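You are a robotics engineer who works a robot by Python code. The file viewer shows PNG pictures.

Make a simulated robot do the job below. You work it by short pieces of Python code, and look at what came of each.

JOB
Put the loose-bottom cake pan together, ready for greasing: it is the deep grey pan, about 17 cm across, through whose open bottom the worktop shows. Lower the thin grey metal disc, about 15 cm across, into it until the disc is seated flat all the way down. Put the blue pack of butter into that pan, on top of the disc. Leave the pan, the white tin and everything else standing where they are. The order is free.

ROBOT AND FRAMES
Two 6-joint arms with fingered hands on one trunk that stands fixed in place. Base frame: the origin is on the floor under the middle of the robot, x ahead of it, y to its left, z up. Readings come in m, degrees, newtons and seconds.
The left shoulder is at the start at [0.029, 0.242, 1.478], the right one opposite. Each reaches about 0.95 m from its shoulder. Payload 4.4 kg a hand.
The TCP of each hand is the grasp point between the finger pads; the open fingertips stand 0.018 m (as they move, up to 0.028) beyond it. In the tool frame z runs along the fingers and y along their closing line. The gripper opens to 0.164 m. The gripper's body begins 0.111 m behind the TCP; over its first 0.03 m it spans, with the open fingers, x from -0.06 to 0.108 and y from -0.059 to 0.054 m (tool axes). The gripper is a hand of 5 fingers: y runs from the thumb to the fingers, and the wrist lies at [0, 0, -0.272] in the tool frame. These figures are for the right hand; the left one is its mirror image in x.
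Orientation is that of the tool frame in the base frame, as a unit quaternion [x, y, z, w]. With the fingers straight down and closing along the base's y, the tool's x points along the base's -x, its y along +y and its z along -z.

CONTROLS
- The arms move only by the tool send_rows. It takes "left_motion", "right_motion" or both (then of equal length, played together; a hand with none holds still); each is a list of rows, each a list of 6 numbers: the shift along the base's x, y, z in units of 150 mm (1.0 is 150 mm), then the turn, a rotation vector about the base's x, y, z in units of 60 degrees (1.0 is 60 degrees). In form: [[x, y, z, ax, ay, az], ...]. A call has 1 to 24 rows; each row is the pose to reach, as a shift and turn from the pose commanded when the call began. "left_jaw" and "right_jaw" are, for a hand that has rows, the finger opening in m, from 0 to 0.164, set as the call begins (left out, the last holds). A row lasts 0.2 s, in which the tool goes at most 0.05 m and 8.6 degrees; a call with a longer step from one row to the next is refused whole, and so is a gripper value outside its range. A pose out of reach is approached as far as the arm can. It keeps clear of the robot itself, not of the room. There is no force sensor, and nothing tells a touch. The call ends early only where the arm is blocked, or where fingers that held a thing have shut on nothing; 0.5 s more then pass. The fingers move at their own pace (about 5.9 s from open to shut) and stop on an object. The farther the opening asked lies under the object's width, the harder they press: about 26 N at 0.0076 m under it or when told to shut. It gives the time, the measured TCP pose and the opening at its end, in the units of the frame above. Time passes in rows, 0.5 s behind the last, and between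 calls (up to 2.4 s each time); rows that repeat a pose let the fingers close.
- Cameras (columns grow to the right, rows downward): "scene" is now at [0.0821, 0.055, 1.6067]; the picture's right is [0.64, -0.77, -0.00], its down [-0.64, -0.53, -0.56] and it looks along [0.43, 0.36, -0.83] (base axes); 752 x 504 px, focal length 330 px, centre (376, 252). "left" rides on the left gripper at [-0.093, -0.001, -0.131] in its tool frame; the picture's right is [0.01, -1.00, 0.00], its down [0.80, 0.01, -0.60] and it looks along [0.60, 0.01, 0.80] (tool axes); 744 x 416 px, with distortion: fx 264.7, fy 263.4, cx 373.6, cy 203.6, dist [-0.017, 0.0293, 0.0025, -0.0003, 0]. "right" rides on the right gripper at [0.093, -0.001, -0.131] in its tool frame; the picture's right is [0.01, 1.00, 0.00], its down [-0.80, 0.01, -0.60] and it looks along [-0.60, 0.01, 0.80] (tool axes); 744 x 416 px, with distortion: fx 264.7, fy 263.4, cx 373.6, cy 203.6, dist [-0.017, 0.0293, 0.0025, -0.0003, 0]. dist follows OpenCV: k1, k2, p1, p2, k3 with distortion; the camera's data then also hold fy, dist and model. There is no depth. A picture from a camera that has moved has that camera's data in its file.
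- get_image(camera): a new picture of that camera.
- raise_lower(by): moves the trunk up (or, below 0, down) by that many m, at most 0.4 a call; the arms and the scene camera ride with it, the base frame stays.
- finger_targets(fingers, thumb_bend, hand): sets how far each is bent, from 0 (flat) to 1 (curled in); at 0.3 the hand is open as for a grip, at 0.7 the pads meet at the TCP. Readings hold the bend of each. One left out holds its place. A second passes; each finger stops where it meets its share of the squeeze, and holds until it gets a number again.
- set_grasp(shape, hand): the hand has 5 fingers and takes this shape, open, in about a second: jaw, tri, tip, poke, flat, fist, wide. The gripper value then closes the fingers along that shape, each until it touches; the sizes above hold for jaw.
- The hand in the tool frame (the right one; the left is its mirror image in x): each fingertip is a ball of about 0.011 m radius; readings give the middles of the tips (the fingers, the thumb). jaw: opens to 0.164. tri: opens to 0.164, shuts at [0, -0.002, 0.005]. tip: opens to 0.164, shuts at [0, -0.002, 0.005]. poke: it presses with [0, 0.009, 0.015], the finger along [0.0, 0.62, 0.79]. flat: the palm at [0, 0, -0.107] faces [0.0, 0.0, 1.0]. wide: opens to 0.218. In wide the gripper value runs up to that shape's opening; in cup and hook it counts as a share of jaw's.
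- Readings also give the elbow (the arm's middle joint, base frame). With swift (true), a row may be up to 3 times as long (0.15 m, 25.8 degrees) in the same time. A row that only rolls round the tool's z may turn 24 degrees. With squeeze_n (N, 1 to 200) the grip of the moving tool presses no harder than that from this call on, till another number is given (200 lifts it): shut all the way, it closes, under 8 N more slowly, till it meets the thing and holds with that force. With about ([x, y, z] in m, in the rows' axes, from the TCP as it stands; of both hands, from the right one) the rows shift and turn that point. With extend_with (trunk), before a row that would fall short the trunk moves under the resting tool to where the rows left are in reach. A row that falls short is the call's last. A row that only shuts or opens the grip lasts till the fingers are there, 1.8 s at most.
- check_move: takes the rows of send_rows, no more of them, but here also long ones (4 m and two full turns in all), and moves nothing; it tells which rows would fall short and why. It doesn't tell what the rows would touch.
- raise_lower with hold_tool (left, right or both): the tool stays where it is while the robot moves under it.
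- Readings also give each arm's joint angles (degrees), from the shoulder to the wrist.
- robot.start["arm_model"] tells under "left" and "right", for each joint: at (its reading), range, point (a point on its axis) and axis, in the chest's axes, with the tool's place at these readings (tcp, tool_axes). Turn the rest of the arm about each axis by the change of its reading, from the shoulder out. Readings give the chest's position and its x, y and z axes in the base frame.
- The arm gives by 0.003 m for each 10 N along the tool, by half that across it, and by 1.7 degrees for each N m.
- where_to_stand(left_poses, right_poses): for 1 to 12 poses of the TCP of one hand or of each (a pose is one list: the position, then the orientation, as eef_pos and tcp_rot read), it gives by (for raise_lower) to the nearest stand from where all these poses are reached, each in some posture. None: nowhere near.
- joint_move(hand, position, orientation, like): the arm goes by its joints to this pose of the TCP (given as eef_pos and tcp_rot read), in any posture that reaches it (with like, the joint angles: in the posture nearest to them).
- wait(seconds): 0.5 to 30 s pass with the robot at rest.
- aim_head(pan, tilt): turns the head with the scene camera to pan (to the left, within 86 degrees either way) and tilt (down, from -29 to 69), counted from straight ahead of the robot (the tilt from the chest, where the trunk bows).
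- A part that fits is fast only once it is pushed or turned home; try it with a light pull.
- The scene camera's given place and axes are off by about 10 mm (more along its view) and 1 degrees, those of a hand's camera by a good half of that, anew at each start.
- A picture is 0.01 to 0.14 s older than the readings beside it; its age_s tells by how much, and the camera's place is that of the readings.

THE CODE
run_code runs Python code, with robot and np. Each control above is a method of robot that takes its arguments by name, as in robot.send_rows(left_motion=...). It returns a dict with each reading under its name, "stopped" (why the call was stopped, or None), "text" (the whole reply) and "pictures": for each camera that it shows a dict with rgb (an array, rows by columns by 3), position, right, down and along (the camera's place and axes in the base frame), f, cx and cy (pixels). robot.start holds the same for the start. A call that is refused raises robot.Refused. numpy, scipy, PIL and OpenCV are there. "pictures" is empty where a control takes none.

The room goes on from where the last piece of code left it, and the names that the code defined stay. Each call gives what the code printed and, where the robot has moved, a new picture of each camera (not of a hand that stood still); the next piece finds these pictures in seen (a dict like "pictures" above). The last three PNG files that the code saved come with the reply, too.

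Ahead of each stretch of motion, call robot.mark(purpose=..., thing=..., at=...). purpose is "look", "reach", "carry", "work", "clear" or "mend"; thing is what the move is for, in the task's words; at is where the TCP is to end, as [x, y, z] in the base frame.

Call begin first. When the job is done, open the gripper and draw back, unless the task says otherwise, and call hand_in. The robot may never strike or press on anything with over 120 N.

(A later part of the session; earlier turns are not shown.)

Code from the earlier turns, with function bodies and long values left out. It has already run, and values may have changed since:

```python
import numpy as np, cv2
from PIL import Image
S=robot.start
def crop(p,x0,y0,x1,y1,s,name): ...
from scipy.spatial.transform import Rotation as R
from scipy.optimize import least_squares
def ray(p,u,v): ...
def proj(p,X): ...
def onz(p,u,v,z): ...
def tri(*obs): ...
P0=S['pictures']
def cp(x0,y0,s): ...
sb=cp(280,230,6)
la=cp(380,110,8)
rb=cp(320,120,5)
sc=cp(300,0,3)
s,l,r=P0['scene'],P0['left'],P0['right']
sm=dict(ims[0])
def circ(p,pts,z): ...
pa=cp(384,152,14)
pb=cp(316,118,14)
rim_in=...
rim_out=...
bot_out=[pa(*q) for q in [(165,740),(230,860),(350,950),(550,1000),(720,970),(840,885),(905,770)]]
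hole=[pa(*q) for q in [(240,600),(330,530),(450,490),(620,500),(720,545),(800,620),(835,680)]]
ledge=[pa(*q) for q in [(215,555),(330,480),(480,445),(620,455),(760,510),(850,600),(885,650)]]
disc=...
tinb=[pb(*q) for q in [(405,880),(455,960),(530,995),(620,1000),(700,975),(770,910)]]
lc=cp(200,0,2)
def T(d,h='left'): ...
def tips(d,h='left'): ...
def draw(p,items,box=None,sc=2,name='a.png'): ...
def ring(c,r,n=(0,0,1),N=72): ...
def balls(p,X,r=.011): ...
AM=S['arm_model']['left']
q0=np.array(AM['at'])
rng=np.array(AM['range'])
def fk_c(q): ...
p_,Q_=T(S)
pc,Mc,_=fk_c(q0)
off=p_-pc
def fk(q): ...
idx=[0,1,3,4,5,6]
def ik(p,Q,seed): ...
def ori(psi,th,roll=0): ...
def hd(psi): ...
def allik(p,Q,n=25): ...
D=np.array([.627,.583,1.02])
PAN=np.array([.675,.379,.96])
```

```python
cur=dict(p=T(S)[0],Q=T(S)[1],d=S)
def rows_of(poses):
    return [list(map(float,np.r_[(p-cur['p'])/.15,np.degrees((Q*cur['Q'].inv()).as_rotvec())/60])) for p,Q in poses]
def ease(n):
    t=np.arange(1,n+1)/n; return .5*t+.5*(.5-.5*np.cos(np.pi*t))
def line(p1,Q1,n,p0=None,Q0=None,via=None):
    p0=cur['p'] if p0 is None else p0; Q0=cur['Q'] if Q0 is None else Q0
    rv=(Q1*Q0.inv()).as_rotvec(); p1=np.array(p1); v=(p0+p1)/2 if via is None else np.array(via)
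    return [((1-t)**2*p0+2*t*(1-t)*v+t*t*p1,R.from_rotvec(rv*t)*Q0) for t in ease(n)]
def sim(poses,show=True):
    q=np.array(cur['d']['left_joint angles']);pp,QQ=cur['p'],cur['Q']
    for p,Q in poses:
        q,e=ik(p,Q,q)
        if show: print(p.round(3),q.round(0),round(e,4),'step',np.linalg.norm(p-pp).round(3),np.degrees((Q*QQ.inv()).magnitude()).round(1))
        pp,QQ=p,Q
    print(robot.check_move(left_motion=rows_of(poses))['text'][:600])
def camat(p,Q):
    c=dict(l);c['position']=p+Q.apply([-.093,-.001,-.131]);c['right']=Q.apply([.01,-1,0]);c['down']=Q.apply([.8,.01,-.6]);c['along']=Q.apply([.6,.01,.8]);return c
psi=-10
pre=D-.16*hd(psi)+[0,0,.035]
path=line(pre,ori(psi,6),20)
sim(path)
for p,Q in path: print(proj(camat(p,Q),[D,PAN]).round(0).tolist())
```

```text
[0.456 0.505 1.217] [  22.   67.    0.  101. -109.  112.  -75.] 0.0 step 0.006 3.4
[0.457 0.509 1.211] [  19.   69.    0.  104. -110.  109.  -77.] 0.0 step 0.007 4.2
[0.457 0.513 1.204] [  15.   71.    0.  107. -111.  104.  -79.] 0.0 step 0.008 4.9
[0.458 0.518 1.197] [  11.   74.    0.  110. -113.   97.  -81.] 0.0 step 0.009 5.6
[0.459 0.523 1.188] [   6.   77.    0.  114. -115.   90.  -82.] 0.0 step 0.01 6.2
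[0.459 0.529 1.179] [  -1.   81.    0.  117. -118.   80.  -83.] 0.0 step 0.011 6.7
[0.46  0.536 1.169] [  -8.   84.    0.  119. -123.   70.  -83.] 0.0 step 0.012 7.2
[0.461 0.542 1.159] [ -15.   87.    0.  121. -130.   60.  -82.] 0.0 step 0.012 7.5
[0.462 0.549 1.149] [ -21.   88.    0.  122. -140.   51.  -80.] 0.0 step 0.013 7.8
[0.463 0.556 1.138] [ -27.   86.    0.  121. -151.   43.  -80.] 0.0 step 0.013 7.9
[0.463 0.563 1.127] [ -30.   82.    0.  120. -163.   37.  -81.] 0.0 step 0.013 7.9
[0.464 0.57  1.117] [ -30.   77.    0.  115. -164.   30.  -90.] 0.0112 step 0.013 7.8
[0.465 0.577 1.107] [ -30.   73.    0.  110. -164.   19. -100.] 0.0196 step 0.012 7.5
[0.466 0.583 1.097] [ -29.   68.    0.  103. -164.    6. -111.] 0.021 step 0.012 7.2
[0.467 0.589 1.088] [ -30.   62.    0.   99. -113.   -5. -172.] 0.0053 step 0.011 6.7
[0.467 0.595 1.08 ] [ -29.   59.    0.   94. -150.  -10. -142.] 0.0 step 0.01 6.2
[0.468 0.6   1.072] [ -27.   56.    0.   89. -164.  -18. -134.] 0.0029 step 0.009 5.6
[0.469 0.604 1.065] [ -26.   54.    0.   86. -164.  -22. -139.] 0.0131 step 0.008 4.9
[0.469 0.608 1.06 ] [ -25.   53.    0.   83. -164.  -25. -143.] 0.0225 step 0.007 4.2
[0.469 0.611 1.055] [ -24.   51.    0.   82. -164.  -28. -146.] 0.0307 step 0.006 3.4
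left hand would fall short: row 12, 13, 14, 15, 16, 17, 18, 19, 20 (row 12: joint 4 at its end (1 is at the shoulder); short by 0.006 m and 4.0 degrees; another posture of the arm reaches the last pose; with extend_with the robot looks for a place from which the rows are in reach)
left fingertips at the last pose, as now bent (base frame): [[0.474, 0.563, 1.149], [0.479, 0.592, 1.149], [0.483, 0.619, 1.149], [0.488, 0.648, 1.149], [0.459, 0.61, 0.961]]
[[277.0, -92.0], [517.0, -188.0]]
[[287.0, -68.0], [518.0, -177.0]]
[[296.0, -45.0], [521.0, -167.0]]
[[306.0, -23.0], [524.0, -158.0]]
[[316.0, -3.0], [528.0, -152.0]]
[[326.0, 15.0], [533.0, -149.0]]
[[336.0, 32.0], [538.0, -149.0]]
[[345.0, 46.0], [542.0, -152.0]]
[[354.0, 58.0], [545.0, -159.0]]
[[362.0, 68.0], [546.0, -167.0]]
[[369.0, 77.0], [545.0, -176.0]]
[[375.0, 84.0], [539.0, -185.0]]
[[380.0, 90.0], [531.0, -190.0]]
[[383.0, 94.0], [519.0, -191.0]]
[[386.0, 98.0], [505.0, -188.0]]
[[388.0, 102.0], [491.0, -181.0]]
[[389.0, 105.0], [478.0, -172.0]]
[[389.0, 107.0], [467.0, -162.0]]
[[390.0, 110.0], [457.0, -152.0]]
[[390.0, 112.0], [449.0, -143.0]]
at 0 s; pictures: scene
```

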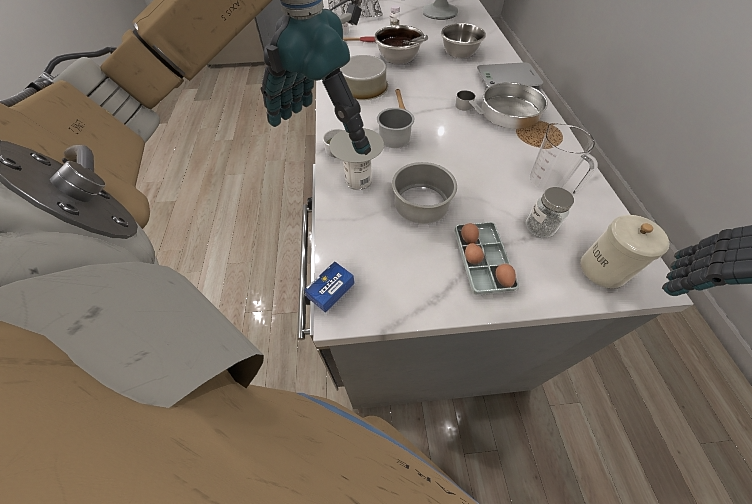

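```python
def jline(p1,Q1,n,seed,bulge=(0,0,0)):
    qa,_=ik(cur['p'],cur['Q'],cur['d']['left_joint angles']); qb,e=ik(np.array(p1),Q1,seed); print('end joints',qb.round(0),round(e,4))
    out=[]
    for t in ease(n):
        p,Q,_=fk(qa+(qb-qa)*t); out.append((p+np.array(bulge)*4*t*(1-t),Q))
    return out
psi=-15
pre=D-.14*hd(psi)+[0,0,.03]
path=jline(pre,ori(psi,6),22,[-10,45,0,70,0,40,40])
sim(path)
print([proj(camat(p,Q),[D]).round(0).tolist() for p,Q in path])
q=[-10,45,0,70,0,40,40]
for p,Q in line(PAN-.04*hd(-25)+[0,0,.11],ori(-25,42),10,D-.06*hd(psi),ori(psi,0),via=D-.06*hd(psi)+[0,-.05,.12])+[(PAN-.04*hd(-25)+[0,0,z],ori(-25,42)) for z in [.06,.01]]+[(PAN-.045*hd(-25),ori(-25,30))]:
    q,e=ik(p,Q,q);print(p.round(3),q.round(0),round(e,4))
```

```text
end joints [-10.  51.   0.  58. -12.  49.  58.] 0.0
[0.456 0.493 1.212] [  23.   66.    0.   98. -105.  113.  -70.] 0.0 step 0.013 4.7
[0.455 0.481 1.201] [  22.   66.    0.   96. -103.  111.  -66.] 0.0 step 0.015 5.8
[0.455 0.469 1.191] [ 21.  65.   0.  95. -99. 109. -62.] 0.0 step 0.017 6.9
[0.455 0.454 1.18 ] [ 19.  64.   0.  93. -95. 106. -56.] 0.0 step 0.018 8.1
[0.456 0.439 1.171] [ 18.  64.   0.  91. -91. 103. -51.] 0.0 step 0.018 9.2
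[0.457 0.424 1.164] [ 16.  63.   0.  90. -86. 100. -44.] 0.0 step 0.017 10.3
[0.459 0.41  1.158] [ 14.  62.   0.  87. -82.  97. -38.] 0.0 step 0.015 11.4
[0.463 0.399 1.154] [ 13.  61.   0.  85. -76.  93. -30.] 0.0 step 0.013 12.4
[0.469 0.39  1.152] [ 11.  60.   0.  83. -71.  90. -23.] 0.0 step 0.01 13.2
[0.477 0.387 1.151] [  9.  60.   0.  81. -65.  86. -16.] 0.0 step 0.008 13.9
[0.485 0.389 1.151] [  7.  59.   0.  78. -60.  82.  -8.] 0.0 step 0.009 14.3
[0.495 0.396 1.149] [  5.  58.   0.  76. -54.  78.  -0.] 0.0 step 0.012 14.6
[0.504 0.41  1.147] [  3.  57.   0.  74. -49.  74.   7.] 0.0 step 0.016 14.6
[0.512 0.428 1.142] [  1.  56.   0.  71. -43.  71.  15.] 0.0 step 0.021 14.4
[0.518 0.451 1.134] [ -1.  55.   0.  69. -38.  67.  22.] 0.0 step 0.025 14.0
[0.521 0.477 1.125] [ -3.  54.   0.  67. -33.  64.  29.] 0.0 step 0.028 13.4
[0.522 0.504 1.113] [ -4.  54.   0.  65. -28.  60.  35.] 0.0 step 0.029 12.6
[0.519 0.531 1.1  ] [ -6.  53.   0.  63. -24.  57.  41.] 0.0 step 0.03 11.6
[0.514 0.557 1.087] [ -7.  52.   0.  62. -20.  55.  46.] 0.0 step 0.03 10.5
[0.507 0.581 1.073] [ -8.  52.   0.  60. -17.  52.  51.] 0.0 step 0.028 9.3
[0.5   0.602 1.061] [ -9.  51.   0.  59. -14.  50.  55.] 0.0 step 0.026 8.0
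[0.492 0.619 1.05 ] [-10.  51.   0.  58. -12.  49.  58.] 0.0 step 0.022 6.7
left hand would fall short: row 17 (row 17: the arm is stretched; short by 0.027 m and 310.0 degrees; another posture of the arm reaches the last pose; with extend_with the robot looks for a place from which the rows are in reach)
left fingertips at the last pose, as now bent (base frame): [[0.492, 0.571, 1.144], [0.499, 0.599, 1.144], [0.507, 0.626, 1.144], [0.514, 0.654, 1.144], [0.481, 0.619, 0.956]]
[[[245.0, -141.0]], [[209.0, -192.0]], [[148.0, -305.0]], [[-1.0, -634.0]], [[-702.0, -2385.0]], [[-10971.0, -33238.0]], [[-7754808.0, -36345548.0]], [[63836.0, 2019551.0]], [[-9995.0, 48040.0]], [[-13628.0, 25506.0]], [[-182261.0, 177535.0]], [[8236075837.0, -4659117889.0]], [[24156.0, -7451.0]], [[1523.0, 24.0]], [[798.0, 185.0]], [[636.0, 210.0]], [[551.0, 211.0]], [[495.0, 201.0]], [[454.0, 184.0]], [[425.0, 163.0]], [[403.0, 140.0]], [[388.0, 118.0]]]
[0.569 0.592 1.034] [  5.  44.   0.  43. -19.  53.  56.] 0.0
[0.571 0.582 1.051] [  0.  47.   0.  55. -23.  45.  63.] 0.0
[0.574 0.567 1.069] [ -3.  50.   0.  65. -30.  37.  73.] 0.0
[0.579 0.547 1.083] [ -5.  53.   0.  74. -43.  32.  88.] 0.0
[0.586 0.523 1.092] [ -5.  54.   0.  81. -61.  30. 108.] 0.0
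[0.596 0.495 1.096] [ -2.  54.   0.  86. -80.  33. 127.] 0.0
[0.608 0.467 1.093] [  1.  52.   0.  88. -96.  39. 140.] 0.0
[0.62  0.439 1.087] [   5.   48.    0.   90. -106.   46.  148.] 0.0
[0.63  0.415 1.078] [   9.   45.    0.   89. -114.   52.  152.] 0.0
[0.639 0.396 1.07 ] [  12.   41.    0.   89. -119.   56.  153.] 0.0
[0.639 0.396 1.02 ] [  11.   37.    0.   82. -119.   53.  146.] 0.0
[0.639 0.396 0.97 ] [  12.   33.    0.   75. -117.   49.  138.] 0.0
[0.634 0.398 0.96 ] [  8.  32.   0.  69. -95.  37. 116.] 0.0
at 0 s; pictures: scene
```

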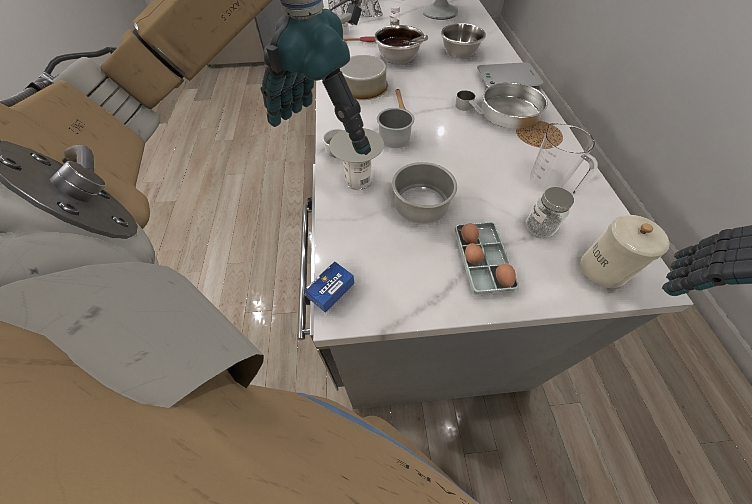

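```python
def wr(p,Q):
    out=[]
    for sd in [[0,40,0,80,a,b,c] for a,b,c in [(-90,50,100),(-90,50,-100),(90,50,0),(0,-50,0),(-120,-50,100),(120,-50,-100)]]:
        q,e=ik(p,Q,sd)
        if e<1e-3 and not any(np.abs(q-o).max()<3 for o in out): out.append(q)
    return [o[idx].round(0).astype(int).tolist() for o in out]
for psi in [-45,-30,-15,0,15,30,50,70]:
    print('grasp',psi,wr(D-.06*hd(psi),ori(psi,28)))
for psi in [-90,-70,-50,-30,0,30,60]:
    print('place',psi,wr(PAN-.04*hd(psi)+[0,0,.1],ori(psi,63)),wr(PAN-.04*hd(psi),ori(psi,63)),wr(PAN-.04*hd(psi)+[0,0,.03],ori(psi,85)))
for psi in [-90,90]: print('butter',psi,wr(np.array([.297,.383,.905]),ori(psi,90)))
```

```text
grasp -45 []
grasp -30 [[18, 52, 31, -59, 65, 80], [18, 52, 31, 121, -65, -100]]
grasp -15 [[-1, 52, 64, -61, 36, 103], [-1, 52, 64, 119, -36, -77]]
grasp 0 [[-7, 49, 82, -105, 18, 152], [-7, 49, 82, 75, -18, -28]]
grasp 15 [[-8, 41, 92, 12, -26, 33]]
grasp 30 [[-3, 31, 96, -12, -43, 51]]
grasp 50 [[7, 18, 90, -34, -61, 63], [7, 18, 90, 146, 61, -117]]
grasp 70 [[22, 12, 72, -48, -76, 79], [22, 12, 72, 132, 76, -101]]
place -90 [] [] []
place -70 [[48, 38, 36, -123, 90, 93], [48, 38, 36, 57, -90, -87]] [] [[52, 28, 29, -151, 84, 98], [52, 28, 29, 29, -84, -82]]
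place -50 [[34, 39, 62, -122, 86, 124], [34, 39, 62, 58, -86, -56]] [[34, 33, 47, -125, 75, 113], [34, 33, 47, 55, -75, -67]] [[45, 28, 44, -151, 89, 122], [45, 28, 44, 29, -89, -58]]
place -30 [[26, 37, 78, -130, 82, 152], [26, 37, 78, 50, -82, -28]] [[24, 31, 66, -134, 71, 143], [24, 31, 66, 46, -71, -37]] [[41, 27, 52, -153, 91, 146], [41, 27, 52, 27, -91, -34]]
place 0 [[23, 29, 91, 27, -86, 7]] [[20, 23, 80, 23, -73, 2]] [[38, 24, 59, 23, -93, -1]]
place 30 [[27, 17, 90, 3, -94, 34]] [[24, 13, 78, -1, -79, 34]] [[40, 21, 58, -162, 94, -150], [40, 21, 58, 18, -94, 30]]
place 60 [[38, 10, 75, -13, -100, 62]] [[35, 8, 62, -15, -85, 66]] [[45, 18, 50, 14, -93, 60]]
butter -90 [[-14, 27, 114, -152, 98, 97], [-14, 27, 114, 28, -98, -83]]
butter 90 [[-14, 27, 114, -152, 98, -83], [-14, 27, 114, 28, -98, 97]]
at 0 s; pictures: none, as the robot has not moved
```

```python
psi=-15
pre=D-.135*hd(psi)+[0,0,.03]; Qpre=ori(psi,28)
qa=q0.copy(); qb,e=ik(pre,Qpre,[-5,55,0,75,-70,35,110]); print(qb.round(0),e)
ts=np.linspace(0,1,201); J=[fk(qa+(qb-qa)*t)[:2] for t in ts]
cum=np.r_[0,np.cumsum([np.degrees((b[1]*a[1].inv()).magnitude()) for a,b in zip(J,J[1:])])]
for i in range(0,201,10):
    p,Q=J[i];print(i,cum[i].round(0),p.round(3),np.clip(proj(camat(p,Q),[D,PAN]),-999,999).round(0).tolist(),camat(p,Q)['position'].round(2))
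```

```text
[-15.  62.   0.  75. -44.  31.  97.] 4.073378240092989e-13
0 0.0 [0.456 0.502 1.221] [[272.0, -109.0], [515.0, -189.0]] [0.55 0.5  1.35]
10 10.0 [0.46  0.49  1.205] [[258.0, -142.0], [503.0, -137.0]] [0.55 0.51 1.34]
20 20.0 [0.463 0.478 1.191] [[244.0, -203.0], [496.0, -102.0]] [0.54 0.53 1.32]
30 31.0 [0.466 0.467 1.178] [[234.0, -315.0], [491.0, -76.0]] [0.54 0.54 1.3 ]
40 42.0 [0.47  0.457 1.167] [[234.0, -532.0], [489.0, -56.0]] [0.53 0.55 1.28]
50 54.0 [0.474 0.448 1.158] [[280.0, -973.0], [489.0, -37.0]] [0.52 0.56 1.26]
60 66.0 [0.478 0.441 1.15 ] [[495.0, -999.0], [490.0, -19.0]] [0.51 0.57 1.24]
70 78.0 [0.483 0.436 1.143] [[999.0, -999.0], [490.0, -1.0]] [0.49 0.58 1.22]
80 90.0 [0.488 0.433 1.137] [[999.0, -999.0], [488.0, 19.0]] [0.47 0.58 1.2 ]
90 102.0 [0.493 0.432 1.132] [[999.0, -999.0], [484.0, 39.0]] [0.46 0.58 1.18]
100 115.0 [0.498 0.435 1.127] [[999.0, -587.0], [476.0, 59.0]] [0.44 0.58 1.16]
110 128.0 [0.504 0.44  1.122] [[909.0, -149.0], [464.0, 76.0]] [0.42 0.58 1.14]
120 141.0 [0.509 0.448 1.117] [[756.0, 34.0], [449.0, 89.0]] [0.4  0.57 1.13]
130 154.0 [0.513 0.459 1.112] [[664.0, 123.0], [431.0, 97.0]] [0.39 0.56 1.12]
140 168.0 [0.517 0.474 1.106] [[594.0, 172.0], [412.0, 98.0]] [0.38 0.55 1.11]
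150 181.0 [0.519 0.491 1.099] [[536.0, 197.0], [391.0, 93.0]] [0.37 0.55 1.11]
160 195.0 [0.52  0.512 1.091] [[485.0, 207.0], [371.0, 79.0]] [0.36 0.54 1.1 ]
170 208.0 [0.518 0.535 1.083] [[439.0, 204.0], [354.0, 54.0]] [0.36 0.54 1.1 ]
180 222.0 [0.514 0.561 1.073] [[399.0, 189.0], [340.0, 17.0]] [0.36 0.54 1.11]
190 235.0 [0.507 0.588 1.062] [[365.0, 162.0], [333.0, -38.0]] [0.36 0.55 1.11]
200 249.0 [0.497 0.618 1.05 ] [[337.0, 121.0], [338.0, -124.0]] [0.36 0.56 1.11]
at 0 s; pictures: none, as the robot has not moved
```

```python
LOG=[]
def go(poses,**kw):
    d=robot.send_rows(left_motion=rows_of(poses),**kw)
    cur['d']=d
    p,Q=T(d)
    print('stopped',d['stopped'],'t',d['time'],'pos',p,'err',(p-poses[-1][0]).round(4),np.degrees((Q*poses[-1][1].inv()).as_rotvec()).round(2),'w',d['left_gripper_width'],'bend',d['left_bend'],'\n tips',d['left_fingertips'],'\n q',d['left_joint angles'])
    if d['stopped']: print(d['text']); cur['p'],cur['Q']=p,Q
    else: cur['p'],cur['Q']=poses[-1]
    return d
def snap(n=4):
    out={}
    for c in ['scene','left']:
        ds=[robot.get_image(camera=c) for i in range(n)]
        p=dict(ds[-1]['pictures'][c]);p['rgb']=np.mean([d['pictures'][c]['rgb'].astype(float) for d in ds],0).round().astype(np.uint8);out[c]=p
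    out['d']=cur['d'];LOG.append(out);return out
def Jat(a):
    t=np.interp(a,cum,ts);p,Q,_=fk(qa+(qb-qa)*t)
    pb_=(1-t)**2*J[0][0]+2*t*(1-t)*np.array([.51,.42,1.16])+t*t*pre
    return pb_,Q
st=np.r_[4,7,[8.3]*17,7,4]; A1=np.cumsum(st)
leg1=[Jat(a) for a in A1]
sim(leg1,False); p,Q=leg1[-1]; print(A1[-1],p,proj(camat(p,Q),[D,PAN]).round(0))
chk=robot.check_move(left_motion=rows_of(leg1))['text']
if 'fall short' not in chk.split('\n')[0] or 'no row' in chk:
    robot.mark(purpose='reach',thing='thin grey metal disc',at=[.57,.598,1.02])
    d=go(leg1,left_jaw=0.07); V1=snap()
```

```text
every row is in reach
left fingertips at the last pose, as now bent (base frame): [[0.423, 0.444, 1.114], [0.443, 0.442, 1.136], [0.461, 0.439, 1.157], [0.48, 0.437, 1.178], [0.544, 0.594, 1.082]]
163.1 [0.49829804 0.52050594 1.11488912] [[537. 147.]
 [393.  98.]]
stopped None t 5.4 pos [0.4941 0.5183 1.1172] err [-0.0042 -0.0022  0.0023] [ 0.08  0.05 -0.12] w 0.07 bend [0.53, 0.53] 
 tips [[-0.0437, 0.0464, 0.0074], [-0.0137, 0.0457, 0.0074], [0.014, 0.0459, 0.0075], [0.0442, 0.0459, 0.0069], [0.0003, -0.0508, 0.0045]] 
 q [-4.5, 68.0, 0.0, 76.4, -55.5, 60.9, 34.2]
at 5 s; pictures: scene, left
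```

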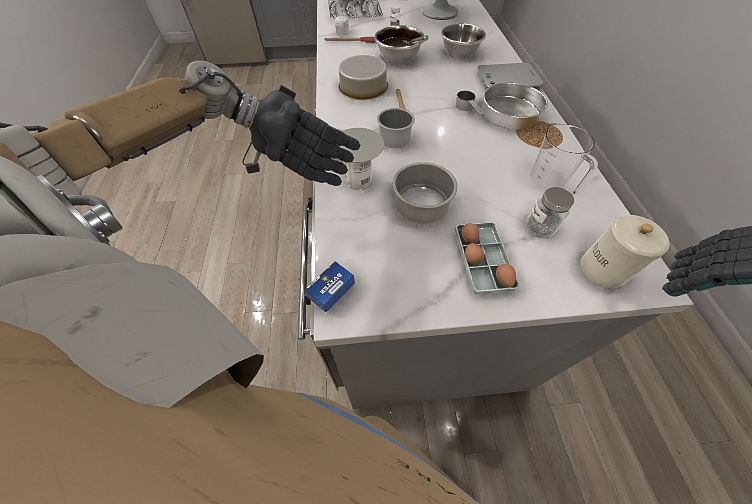

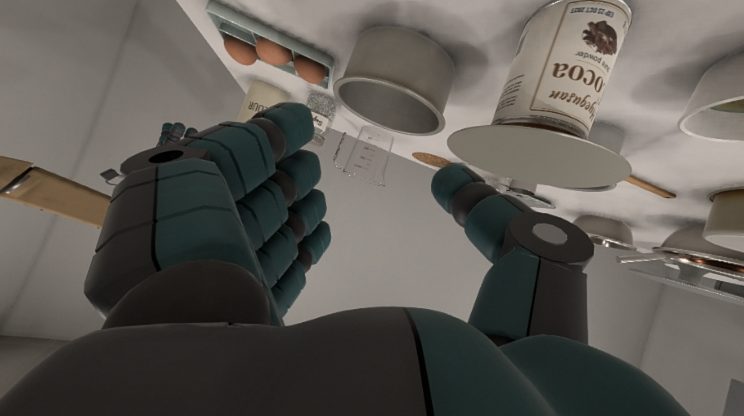

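```python
print(d['text'])
dd=robot.get_image(camera='left');print(dd['text'])
for c in ['scene','left']: print({a:b for a,b in V1[c].items() if a!='rgb'})
crop(V1['left'],320,10,470,150,8,'a.png')
crop(V1['left'],430,0,650,210,6,'b.png')
crop(V1['scene'],230,70,400,200,7,'c.png')
```

```text
time: 5.4
left_eef_pos: [0.4941, 0.5183, 1.1172]
left_tcp_rot: [0.871, -0.168, 0.373, 0.271]
left_gripper_width: 0.07
left_shape: jaw
left_bend: [0.53, 0.53]
left_fingertips: [[-0.0437, 0.0464, 0.0074], [-0.0137, 0.0457, 0.0074], [0.014, 0.0459, 0.0075], [0.0442, 0.0459, 0.0069], [0.0003, -0.0508, 0.0045]]
left_joint angles: [-4.5, 68.0, 0.0, 76.4, -55.5, 60.9, 34.2]
left_elbow: [0.0287, 0.5712, 1.3439]
right_eef_pos: [0.6621, -0.2424, 1.1013]
right_tcp_rot: [0.0, 1.0, -0.002, -0.001]
right_gripper_width: 0.1638
right_shape: jaw
right_bend: [0.3, 0.3]
right_fingertips: [[0.0432, 0.0931, 0.0073], [0.0145, 0.0933, 0.0072], [-0.0138, 0.0931, 0.0066], [-0.0429, 0.0929, 0.0074], [0.0005, -0.0963, 0.0043]]
right_joint angles: [52.9, 14.4, 0.0, 57.4, 16.3, -108.7, -82.3]
right_elbow: [0.3362, -0.2787, 1.3004]
left joints allow a turn about the tool's z of: [200.0, -130.0]
trunk travel left (down, up): [-0.728, 0.014]
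chest position: [0.0087, 0.0043, 1.4751]
chest axes: [[1.0, 0.0, -0.0055], [0.0, 1.0, -0.0028], [0.0055, 0.0028, 1.0]]
head pan, tilt: [39.8, 55.7]
taken
{'position': array([0.0806, 0.0557, 1.6068]), 'right': array([ 0.6406, -0.7679, -0.0016]), 'down': array([-0.6376, -0.5307, -0.5585]), 'along': array([ 0.428 ,  0.3587, -0.8295]), 'f': 329.7, 'cx': 376.0, 'cy': 252.0, 'age_s': 0.028}
{'position': array([0.3596, 0.6063, 1.1227]), 'right': array([ 0.5028,  0.7949, -0.3397]), 'down': array([0.1943, 0.2789, 0.9405]), 'along': array([ 0.8423, -0.5388, -0.0143]), 'f': 264.7, 'cx': 373.6, 'cy': 203.6, 'fy': 263.4, 'dist': array([-0.017 ,  0.0293,  0.0025, -0.0003,  0.    ]), 'model': 'radial', 'age_s': 0.026}
at 5 s; pictures: a.png, b.png, c.png
```

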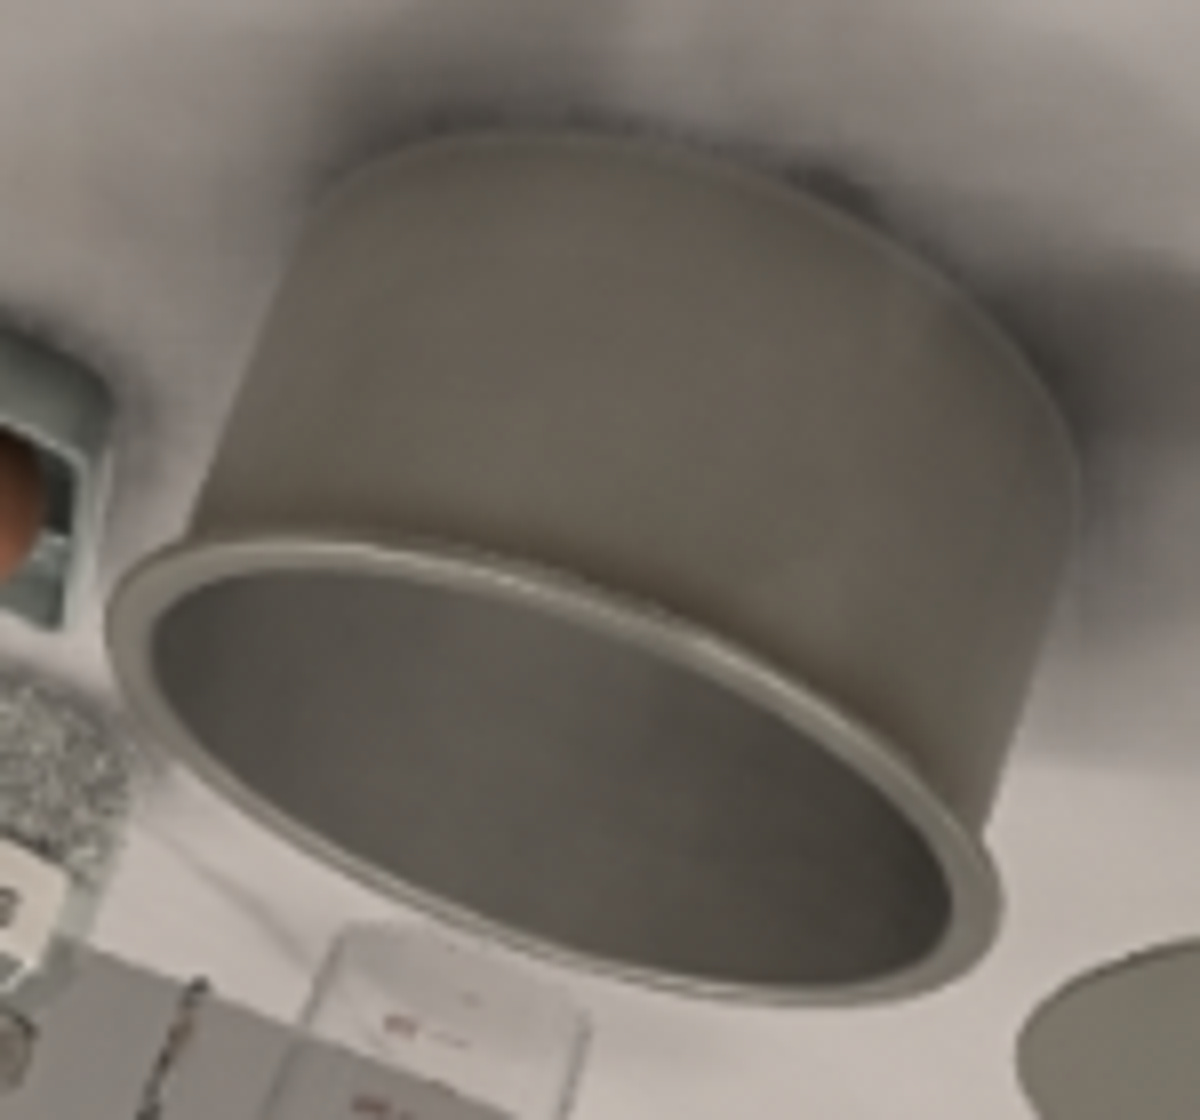

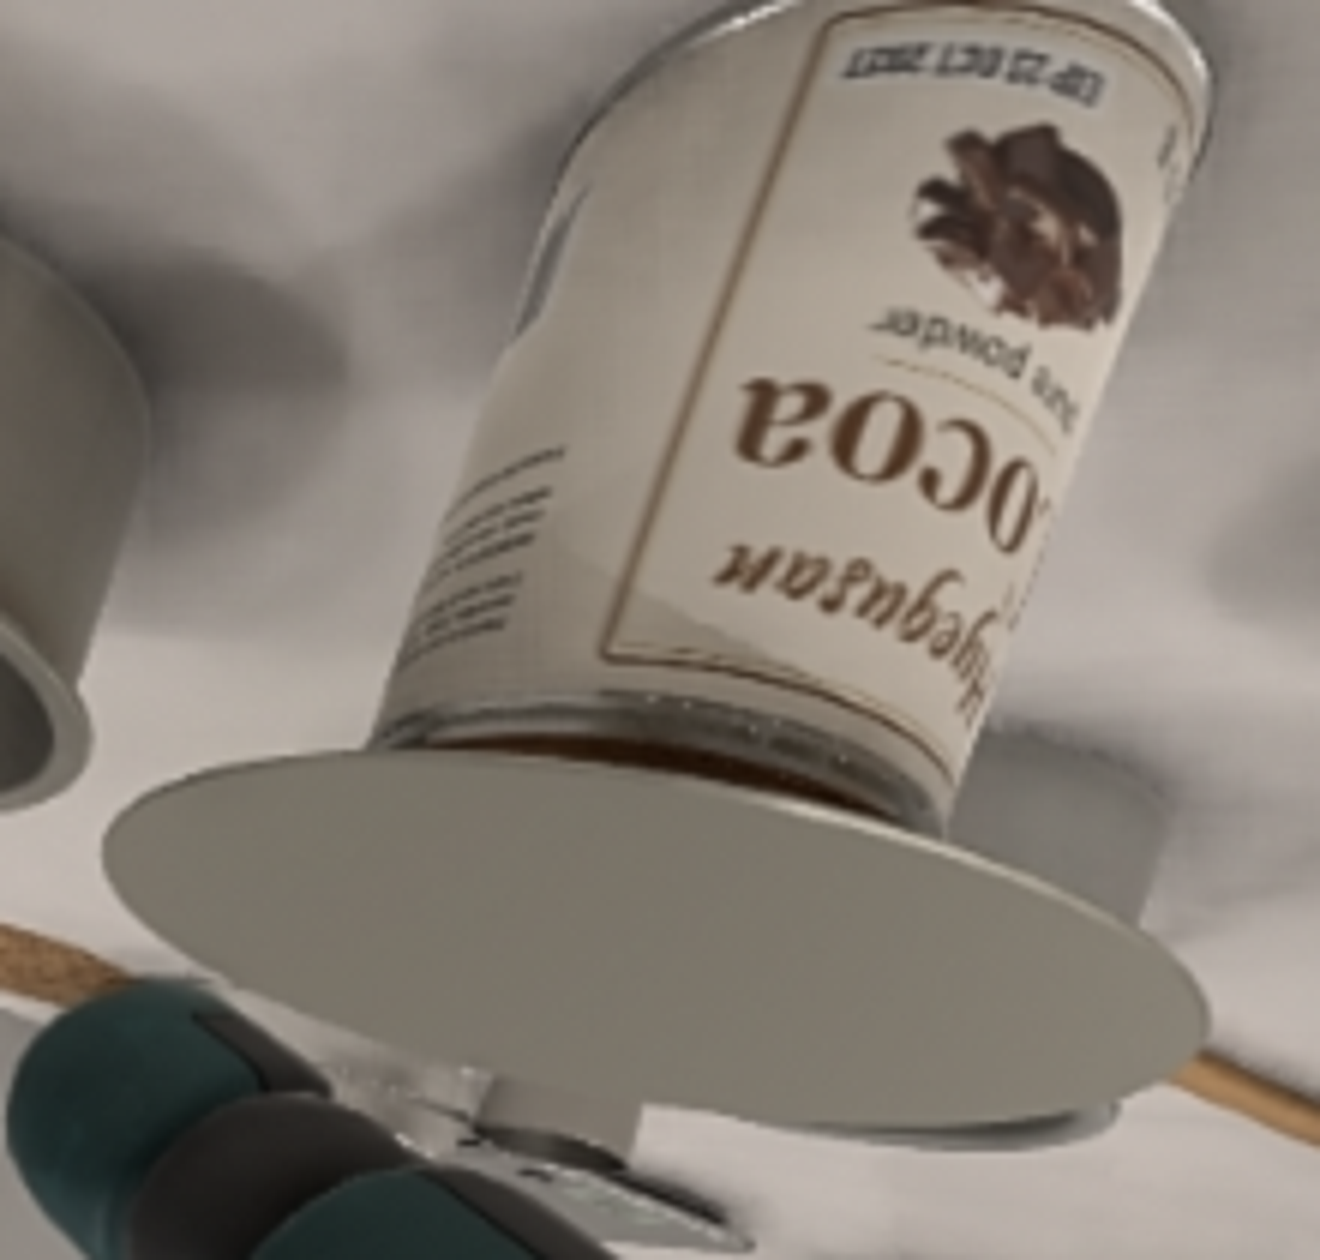

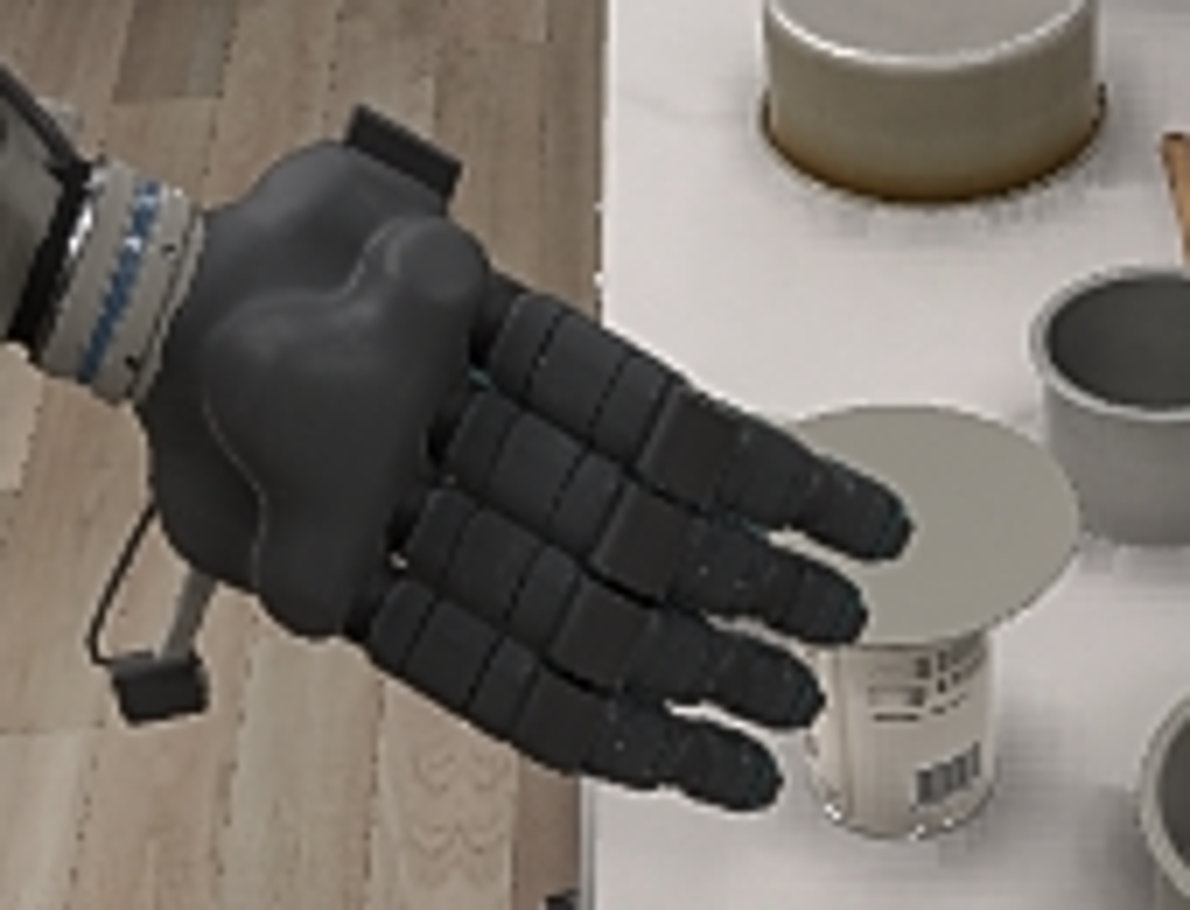

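```python
draw(V1['left'],balls(V1['left'],tips(V1['d'])),(230,90,350,260),7,'a.png')
draw(V1['left'],balls(V1['left'],tips(V1['d'])),(420,150,600,280),7,'b.png')
draw(V1['scene'],balls(V1['scene'],tips(V1['d'])),(300,120,380,200),12,'c.png')
```

```text
at 5 s; pictures: a.png, b.png, c.png
```

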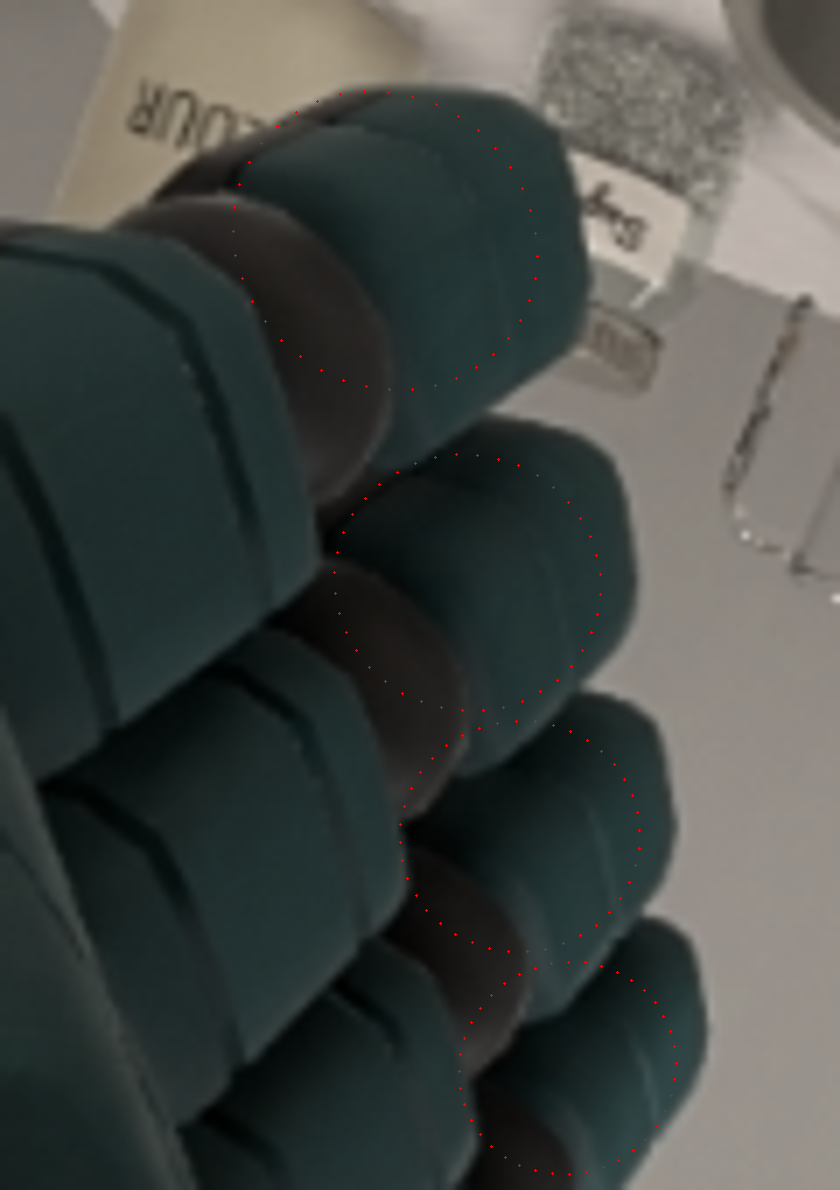

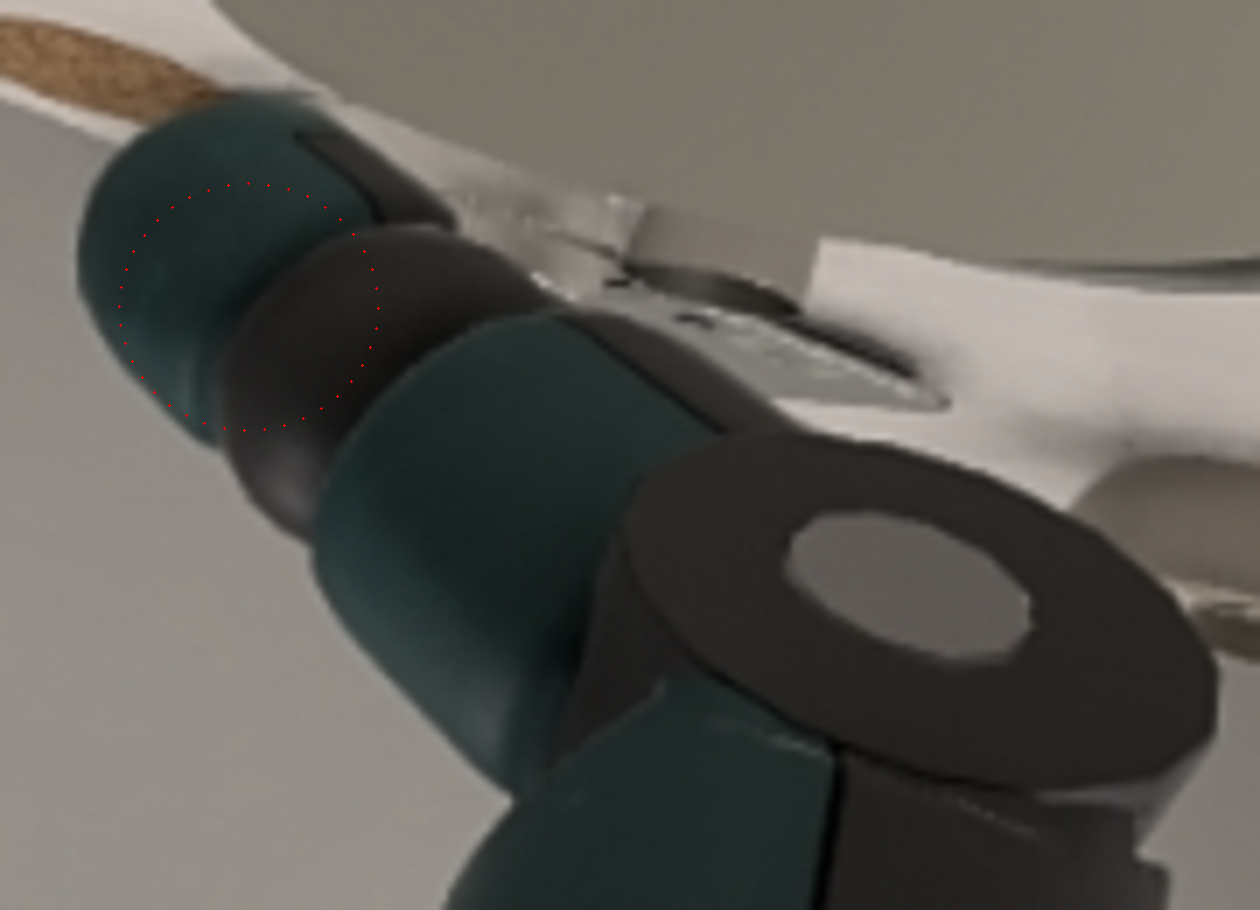

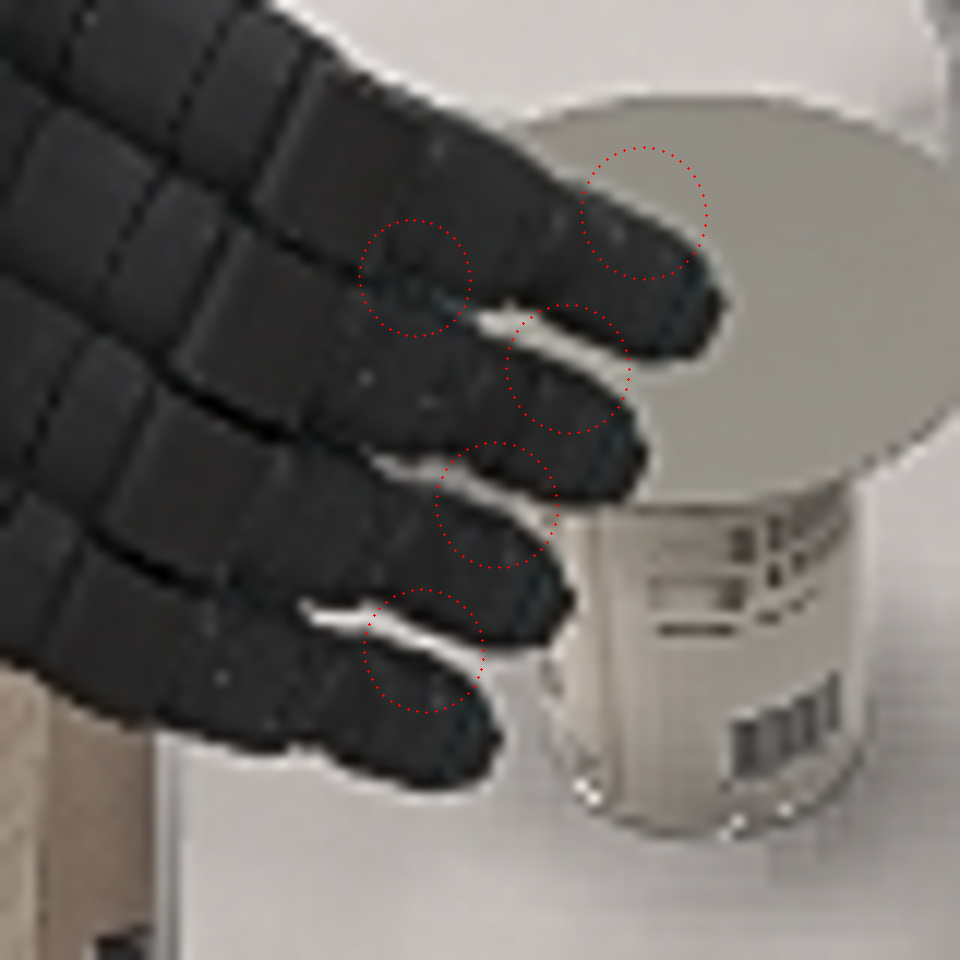

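```python
def corr(p,dl):
    M=np.c_[p['right'],p['down'],p['along']];U,_,Vt=np.linalg.svd(M);M=U@Vt
    c=dict(p);c['position']=np.array(p['position'])+M@dl[:3];M2=M@R.from_rotvec(dl[3:]).as_matrix()
    c['right'],c['down'],c['along']=M2.T;return c
def cres(p,pts,c,r,n=(0,0,1)):
    uv=proj(p,ring(c,r,n,360));pts=np.array(pts)
    i=np.argmin(((pts[:,None]-uv[None])**2).sum(2),1)
    t=uv[(i+1)%360]-uv[i-1];t/=np.linalg.norm(t,axis=1)[:,None]+1e-12;e=pts-uv[i]
    return e[:,0]*t[:,1]-e[:,1]*t[:,0]
def ray_fast(p,u,v): return ray(p,u,v)
def cyl(p,pts,c,r):
    out=[]
    for u,v in pts:
        o,d=ray(p,u,v);h=d[:2]/np.linalg.norm(d[:2]);e=np.array(c[:2])-o[:2]
        out.append((abs(e[0]*h[1]-e[1]*h[0])-r)*p['f']/(e@h/np.linalg.norm(d[:2])))
    return np.array(out)
X0=dict(cs=np.zeros(6),cl=np.zeros(6),cr=np.zeros(6),zt=[.882],pan=[.675,.379],H=[.078],Rin=[.079],Rout=[.088],Rbot=[.079],Rhole=[.067],Rled=[.078],disc=[.627,.583,1.02],r=[.074],tin=[.628,.586],rt=[.042],
        c1=[.18,.326],c2=[.8,-.29],b=[.347,.413,.348,.353,.246,.353,.247,.414],bh=[.04])
def pack(X): return np.concatenate([np.array(v,float) for v in X.values()])
def unpack(x,X):
    o={};i=0
    for k,v in X.items(): o[k]=x[i:i+len(v)];i+=len(v)
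    return o
def M_(f,L): return [f(*q) for q in L]
a1=cp(320,10,8);b1=cp(430,0,6)
O1=dict(rin=M_(a1,[(150,650),(185,600),(260,572),(400,575),(550,617),(700,683),(820,760),(915,845),(952,915),(920,965),(820,986),(680,975),(520,930),(380,865),(250,780),(175,710)]),
 rout=M_(a1,[(105,630),(130,575),(135,705),(1002,905),(985,855),(970,965)]),
 bot=M_(a1,[(335,185),(420,140),(550,127),(700,150),(850,210),(970,295),(1050,390)]),
 side=M_(a1,[(305,230),(250,380),(195,520),(1072,560),(1030,690),(990,815)]),
 disc=M_(b1,[(102,855),(130,805),(220,765),(350,750),(500,755),(700,778),(850,810),(1000,865),(1130,930),(1195,985),(1212,1025),(1170,1080),(1060,1115),(930,1128),(780,1120),(640,1103),(480,1068),(340,1028),(220,978),(135,915)]),
 tinb=M_(b1,[(565,175),(620,95),(690,35),(740,8),(1165,8),(1200,50)]),
 tins=M_(b1,[(515,320),(450,510),(385,700),(1160,260),(1060,500),(975,740)]))
fa=cp(230,90,7);fb=cp(420,150,7);fc=cp(300,120,12);f0=cp(240,0,6);f1=cp(650,210,8)
TIPS=[('cl',V1['left'],tips(V1['d']),M_(fa,[(440,235),(503,545),(557,810),(600,1025)])+[fb(208,235)],2.5),
      ('cs',V1['scene'],tips(V1['d'])[:4],M_(fc,[(435,722),(508,580),(582,440),(655,293)]),1),
      ('cs',s,tips(S),M_(f0,[(400,607),(338,643),(275,683),(205,722),(730,882)]),1),
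      ('cs',s,tips(S,'right')[:4],M_(f1,[(178,632),(208,530),(238,442),(264,362)]),2.5)]
EXTRA=[]
def resid(X):
    R_={}
    cs,cl,cr=X['cs'],X['cl'],X['cr'];zt=X['zt'][0];pc=X['pan'];zr=zt+X['H'][0]
    R_['prior']=np.r_[cs/[.008,.008,.014,.014,.014,.014],cl/[.005,.005,.008,.009,.009,.009],cr/[.005,.005,.008,.009,.009,.009]]
    c=corr(s,cs);w=1/.4
    R_['s_rin']=cres(c,rim_in,[*pc,zr],X['Rin'][0])*w;R_['s_rout']=cres(c,rim_out,[*pc,zr-.001],X['Rout'][0])*w/1.5
    R_['s_bot']=cres(c,bot_out,[*pc,zt],X['Rbot'][0])*w/2;R_['s_hole']=cres(c,hole,[*pc,zt],X['Rhole'][0])*w/1.5;R_['s_led']=cres(c,ledge,[*pc,zt+.002],X['Rled'][0])*w/2
    R_['s_disc']=cres(c,disc,X['disc'],X['r'][0])*w;R_['s_tin']=cres(c,tinb,[*X['tin'],zt],X['rt'][0])*w/1.5
    B=np.c_[X['b'].reshape(4,2),np.full(4,zt+X['bh'][0])];B=np.r_[B,[[*X['b'][2:4],zt],[*X['c1'],zt]]]
    R_['s_b']=(proj(c,B)-M_(sb,[(330,188),(442,272),(258,452),(150,355),(445,320),(203,665)])).ravel()/.7
    R_['s_c2']=(proj(c,[*X['c2'],zt])-sc(1177,913)).ravel()/.7
    R_['r_c2']=(proj(corr(r,cr),[*X['c2'],zt])-rb(148,378)).ravel()/.7
    c=corr(l,cl)
    R_['l_b']=(proj(c,B)-M_(la,[(345,335),(617,325),(551,700),(300,707),(572,257),(570,805)])).ravel()/.7
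    R_['l_disc']=cres(c,M_(lc,[(115,3),(180,21),(243,2)]),X['disc'],X['r'][0])/1
    c=corr(V1['left'],cl);w=1/.5
    R_['1rin']=cres(c,O1['rin'],[*pc,zr],X['Rin'][0])*w;R_['1rout']=cres(c,O1['rout'],[*pc,zr-.001],X['Rout'][0])*w
    R_['1bot']=cres(c,O1['bot'],[*pc,zt],X['Rbot'][0])*w;R_['1side']=cyl(c,O1['side'],pc,X['Rbot'][0])*w/1.5
    R_['1disc']=cres(c,O1['disc'],X['disc'],X['r'][0])*w;R_['1tinb']=cres(c,O1['tinb'],[*X['tin'],zt],X['rt'][0])*w/1.5;R_['1tins']=cyl(c,O1['tins'],X['tin'],X['rt'][0]-.0005)*w/1.5
    for i,(k,p,W,uv,sg) in enumerate(TIPS): R_['tip%d'%i]=(proj(corr(p,X[k]),W)-uv).ravel()/sg
    for i,f in enumerate(EXTRA): R_['x%d'%i]=f(X)
    return R_
def solve(X0):
    o=least_squares(lambda x:np.concatenate(list(resid(unpack(x,X0)).values())),pack(X0),x_scale=.01,loss='soft_l1',f_scale=2,diff_step=None)
    X=unpack(o.x,X0);sd=unpack(np.sqrt(np.diag(np.linalg.pinv(o.jac.T@o.jac))),X0)
    for k in X: print(k,X[k].round(4),'+-',sd[k].round(4))
    print({k:round(float(np.sqrt((v**2).mean())),2) for k,v in resid(X).items()});return X
X=solve(X0)
```

```text
cs [-0.0028 -0.0107  0.0144  0.0084 -0.0015  0.0077] +- [0.0031 0.0027 0.0019 0.0031 0.0035 0.0026]
cl [-0.0006  0.0057 -0.0085  0.0032  0.0028  0.0064] +- [0.0012 0.0008 0.0011 0.0021 0.0038 0.0019]
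cr [ 0.0031  0.0013  0.0008 -0.0017  0.0039 -0.    ] +- [0.0036 0.0035 0.008  0.0078 0.008  0.009 ]
zt [0.9105] +- [0.001]
pan [0.665 0.382] +- [0.0009 0.0007]
H [0.0741] +- [0.0006]
Rin [0.0761] +- [0.0003]
Rout [0.0853] +- [0.0004]
Rbot [0.0759] +- [0.0005]
Rhole [0.0646] +- [0.001]
Rled [0.0754] +- [0.0012]
disc [0.624  0.5798 1.0386] +- [0.0009 0.0007 0.0008]
r [0.0728] +- [0.0004]
tin [0.6231 0.5807] +- [0.0012 0.0008]
rt [0.0392] +- [0.0004]
c1 [0.1932 0.3327] +- [0.0016 0.0019]
c2 [ 0.7977 -0.2739] +- [0.0034 0.0026]
b [0.3534 0.4162 0.3537 0.3579 0.2556 0.3578 0.2567 0.4178] +- [0.0012 0.0013 0.0009 0.0012 0.0014 0.0016 0.0014 0.0015]
bh [0.0366] +- [0.0014]
{'prior': 0.65, 's_rin': 0.72, 's_rout': 0.38, 's_bot': 1.06, 's_hole': 0.29, 's_led': 0.26, 's_disc': 1.06, 's_tin': 0.62, 's_b': 0.55, 's_c2': 0.12, 'r_c2': 0.1, 'l_b': 0.55, 'l_disc': 0.18, '1rin': 1.44, '1rout': 0.81, '1bot': 0.3, '1side': 0.47, '1disc': 0.88, '1tinb': 0.7, '1tins': 0.61, 'tip0': 0.86, 'tip1': 0.48, 'tip2': 0.54, 'tip3': 0.59}
at 5 s; pictures: none, as the robot has not moved
```

```python
def toolcam(p,d,dl):
    c=corr(p,dl);t,Q=T(d);c['position']=Q.inv().apply(c['position']-t)
    for k in ['right','down','along']: c[k]=Q.inv().apply(c[k])
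    return c
tc=toolcam(V1['left'],V1['d'],X['cl']);print({k:tc[k].round(4) for k in ['position','right','down','along']})
tc0=toolcam(l,S,X['cl']);print({k:tc0[k].round(4) for k in ['position','right','down','along']})
def onx(uv,x):
    o,d=ray(tc,*uv);return (o+d*(x-o[0])/d[0]).round(4)
print('thumb tip',onx(fb(208,235),0),'dip',onx(fb(400,395),0),'pip',[onx(fb(908,585),x) for x in [-.012,-.015,-.018]])
print('open pip',[onx((543,232),x) for x in [-.012,-.015,-.018]])
print('finger tip',onx(fa(440,235),-.0437),'dip',onx(fa(215,360),-.0437),'pip',[onx((166,156),x) for x in [-.056,-.059]],'open',[onx((150,159),x) for x in [-.056,-.059]])
t,Q=T(S);o,dv=ray(corr(s,X['cs']),*f0(605,686));o=Q.inv().apply(o-t);dv=Q.inv().apply(dv)
print('pin scene',[(o+dv*(x-o[0])/dv[0]).round(4) for x in [.012,.015,.018]])
```

```text
{'position': array([-0.0939, -0.0011, -0.1412]), 'right': array([ 0.0141, -0.9999, -0.0049]), 'down': array([ 0.803 ,  0.0143, -0.5959]), 'along': array([0.5959, 0.0044, 0.8031])}
{'position': array([-0.0936, -0.0007, -0.1412]), 'right': array([ 0.0161, -0.9999, -0.006 ]), 'down': array([ 0.8018,  0.0165, -0.5973]), 'along': array([0.5973, 0.0048, 0.802 ])}
thumb tip [ 0.     -0.0505  0.0071] dip [ 0.     -0.0606 -0.0183] pip [array([-0.012 , -0.0787, -0.0547]), array([-0.015 , -0.0759, -0.0578]), array([-0.018, -0.073, -0.061])]
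open pip [array([-0.012 , -0.0763, -0.0539]), array([-0.015 , -0.0736, -0.0571]), array([-0.018 , -0.0708, -0.0603])]
finger tip [-0.0437  0.0438  0.0025] dip [-0.0437  0.0533 -0.0216] pip [array([-0.056 ,  0.0667, -0.0621]), array([-0.059 ,  0.0614, -0.0684])] open [array([-0.056 ,  0.0704, -0.0642]), array([-0.059 ,  0.0648, -0.0703])]
pin scene [array([ 0.012 , -0.0644, -0.0533]), array([ 0.015 , -0.0676, -0.0561]), array([ 0.018 , -0.0708, -0.0589])]
at 5 s; pictures: none, as the robot has not moved
```

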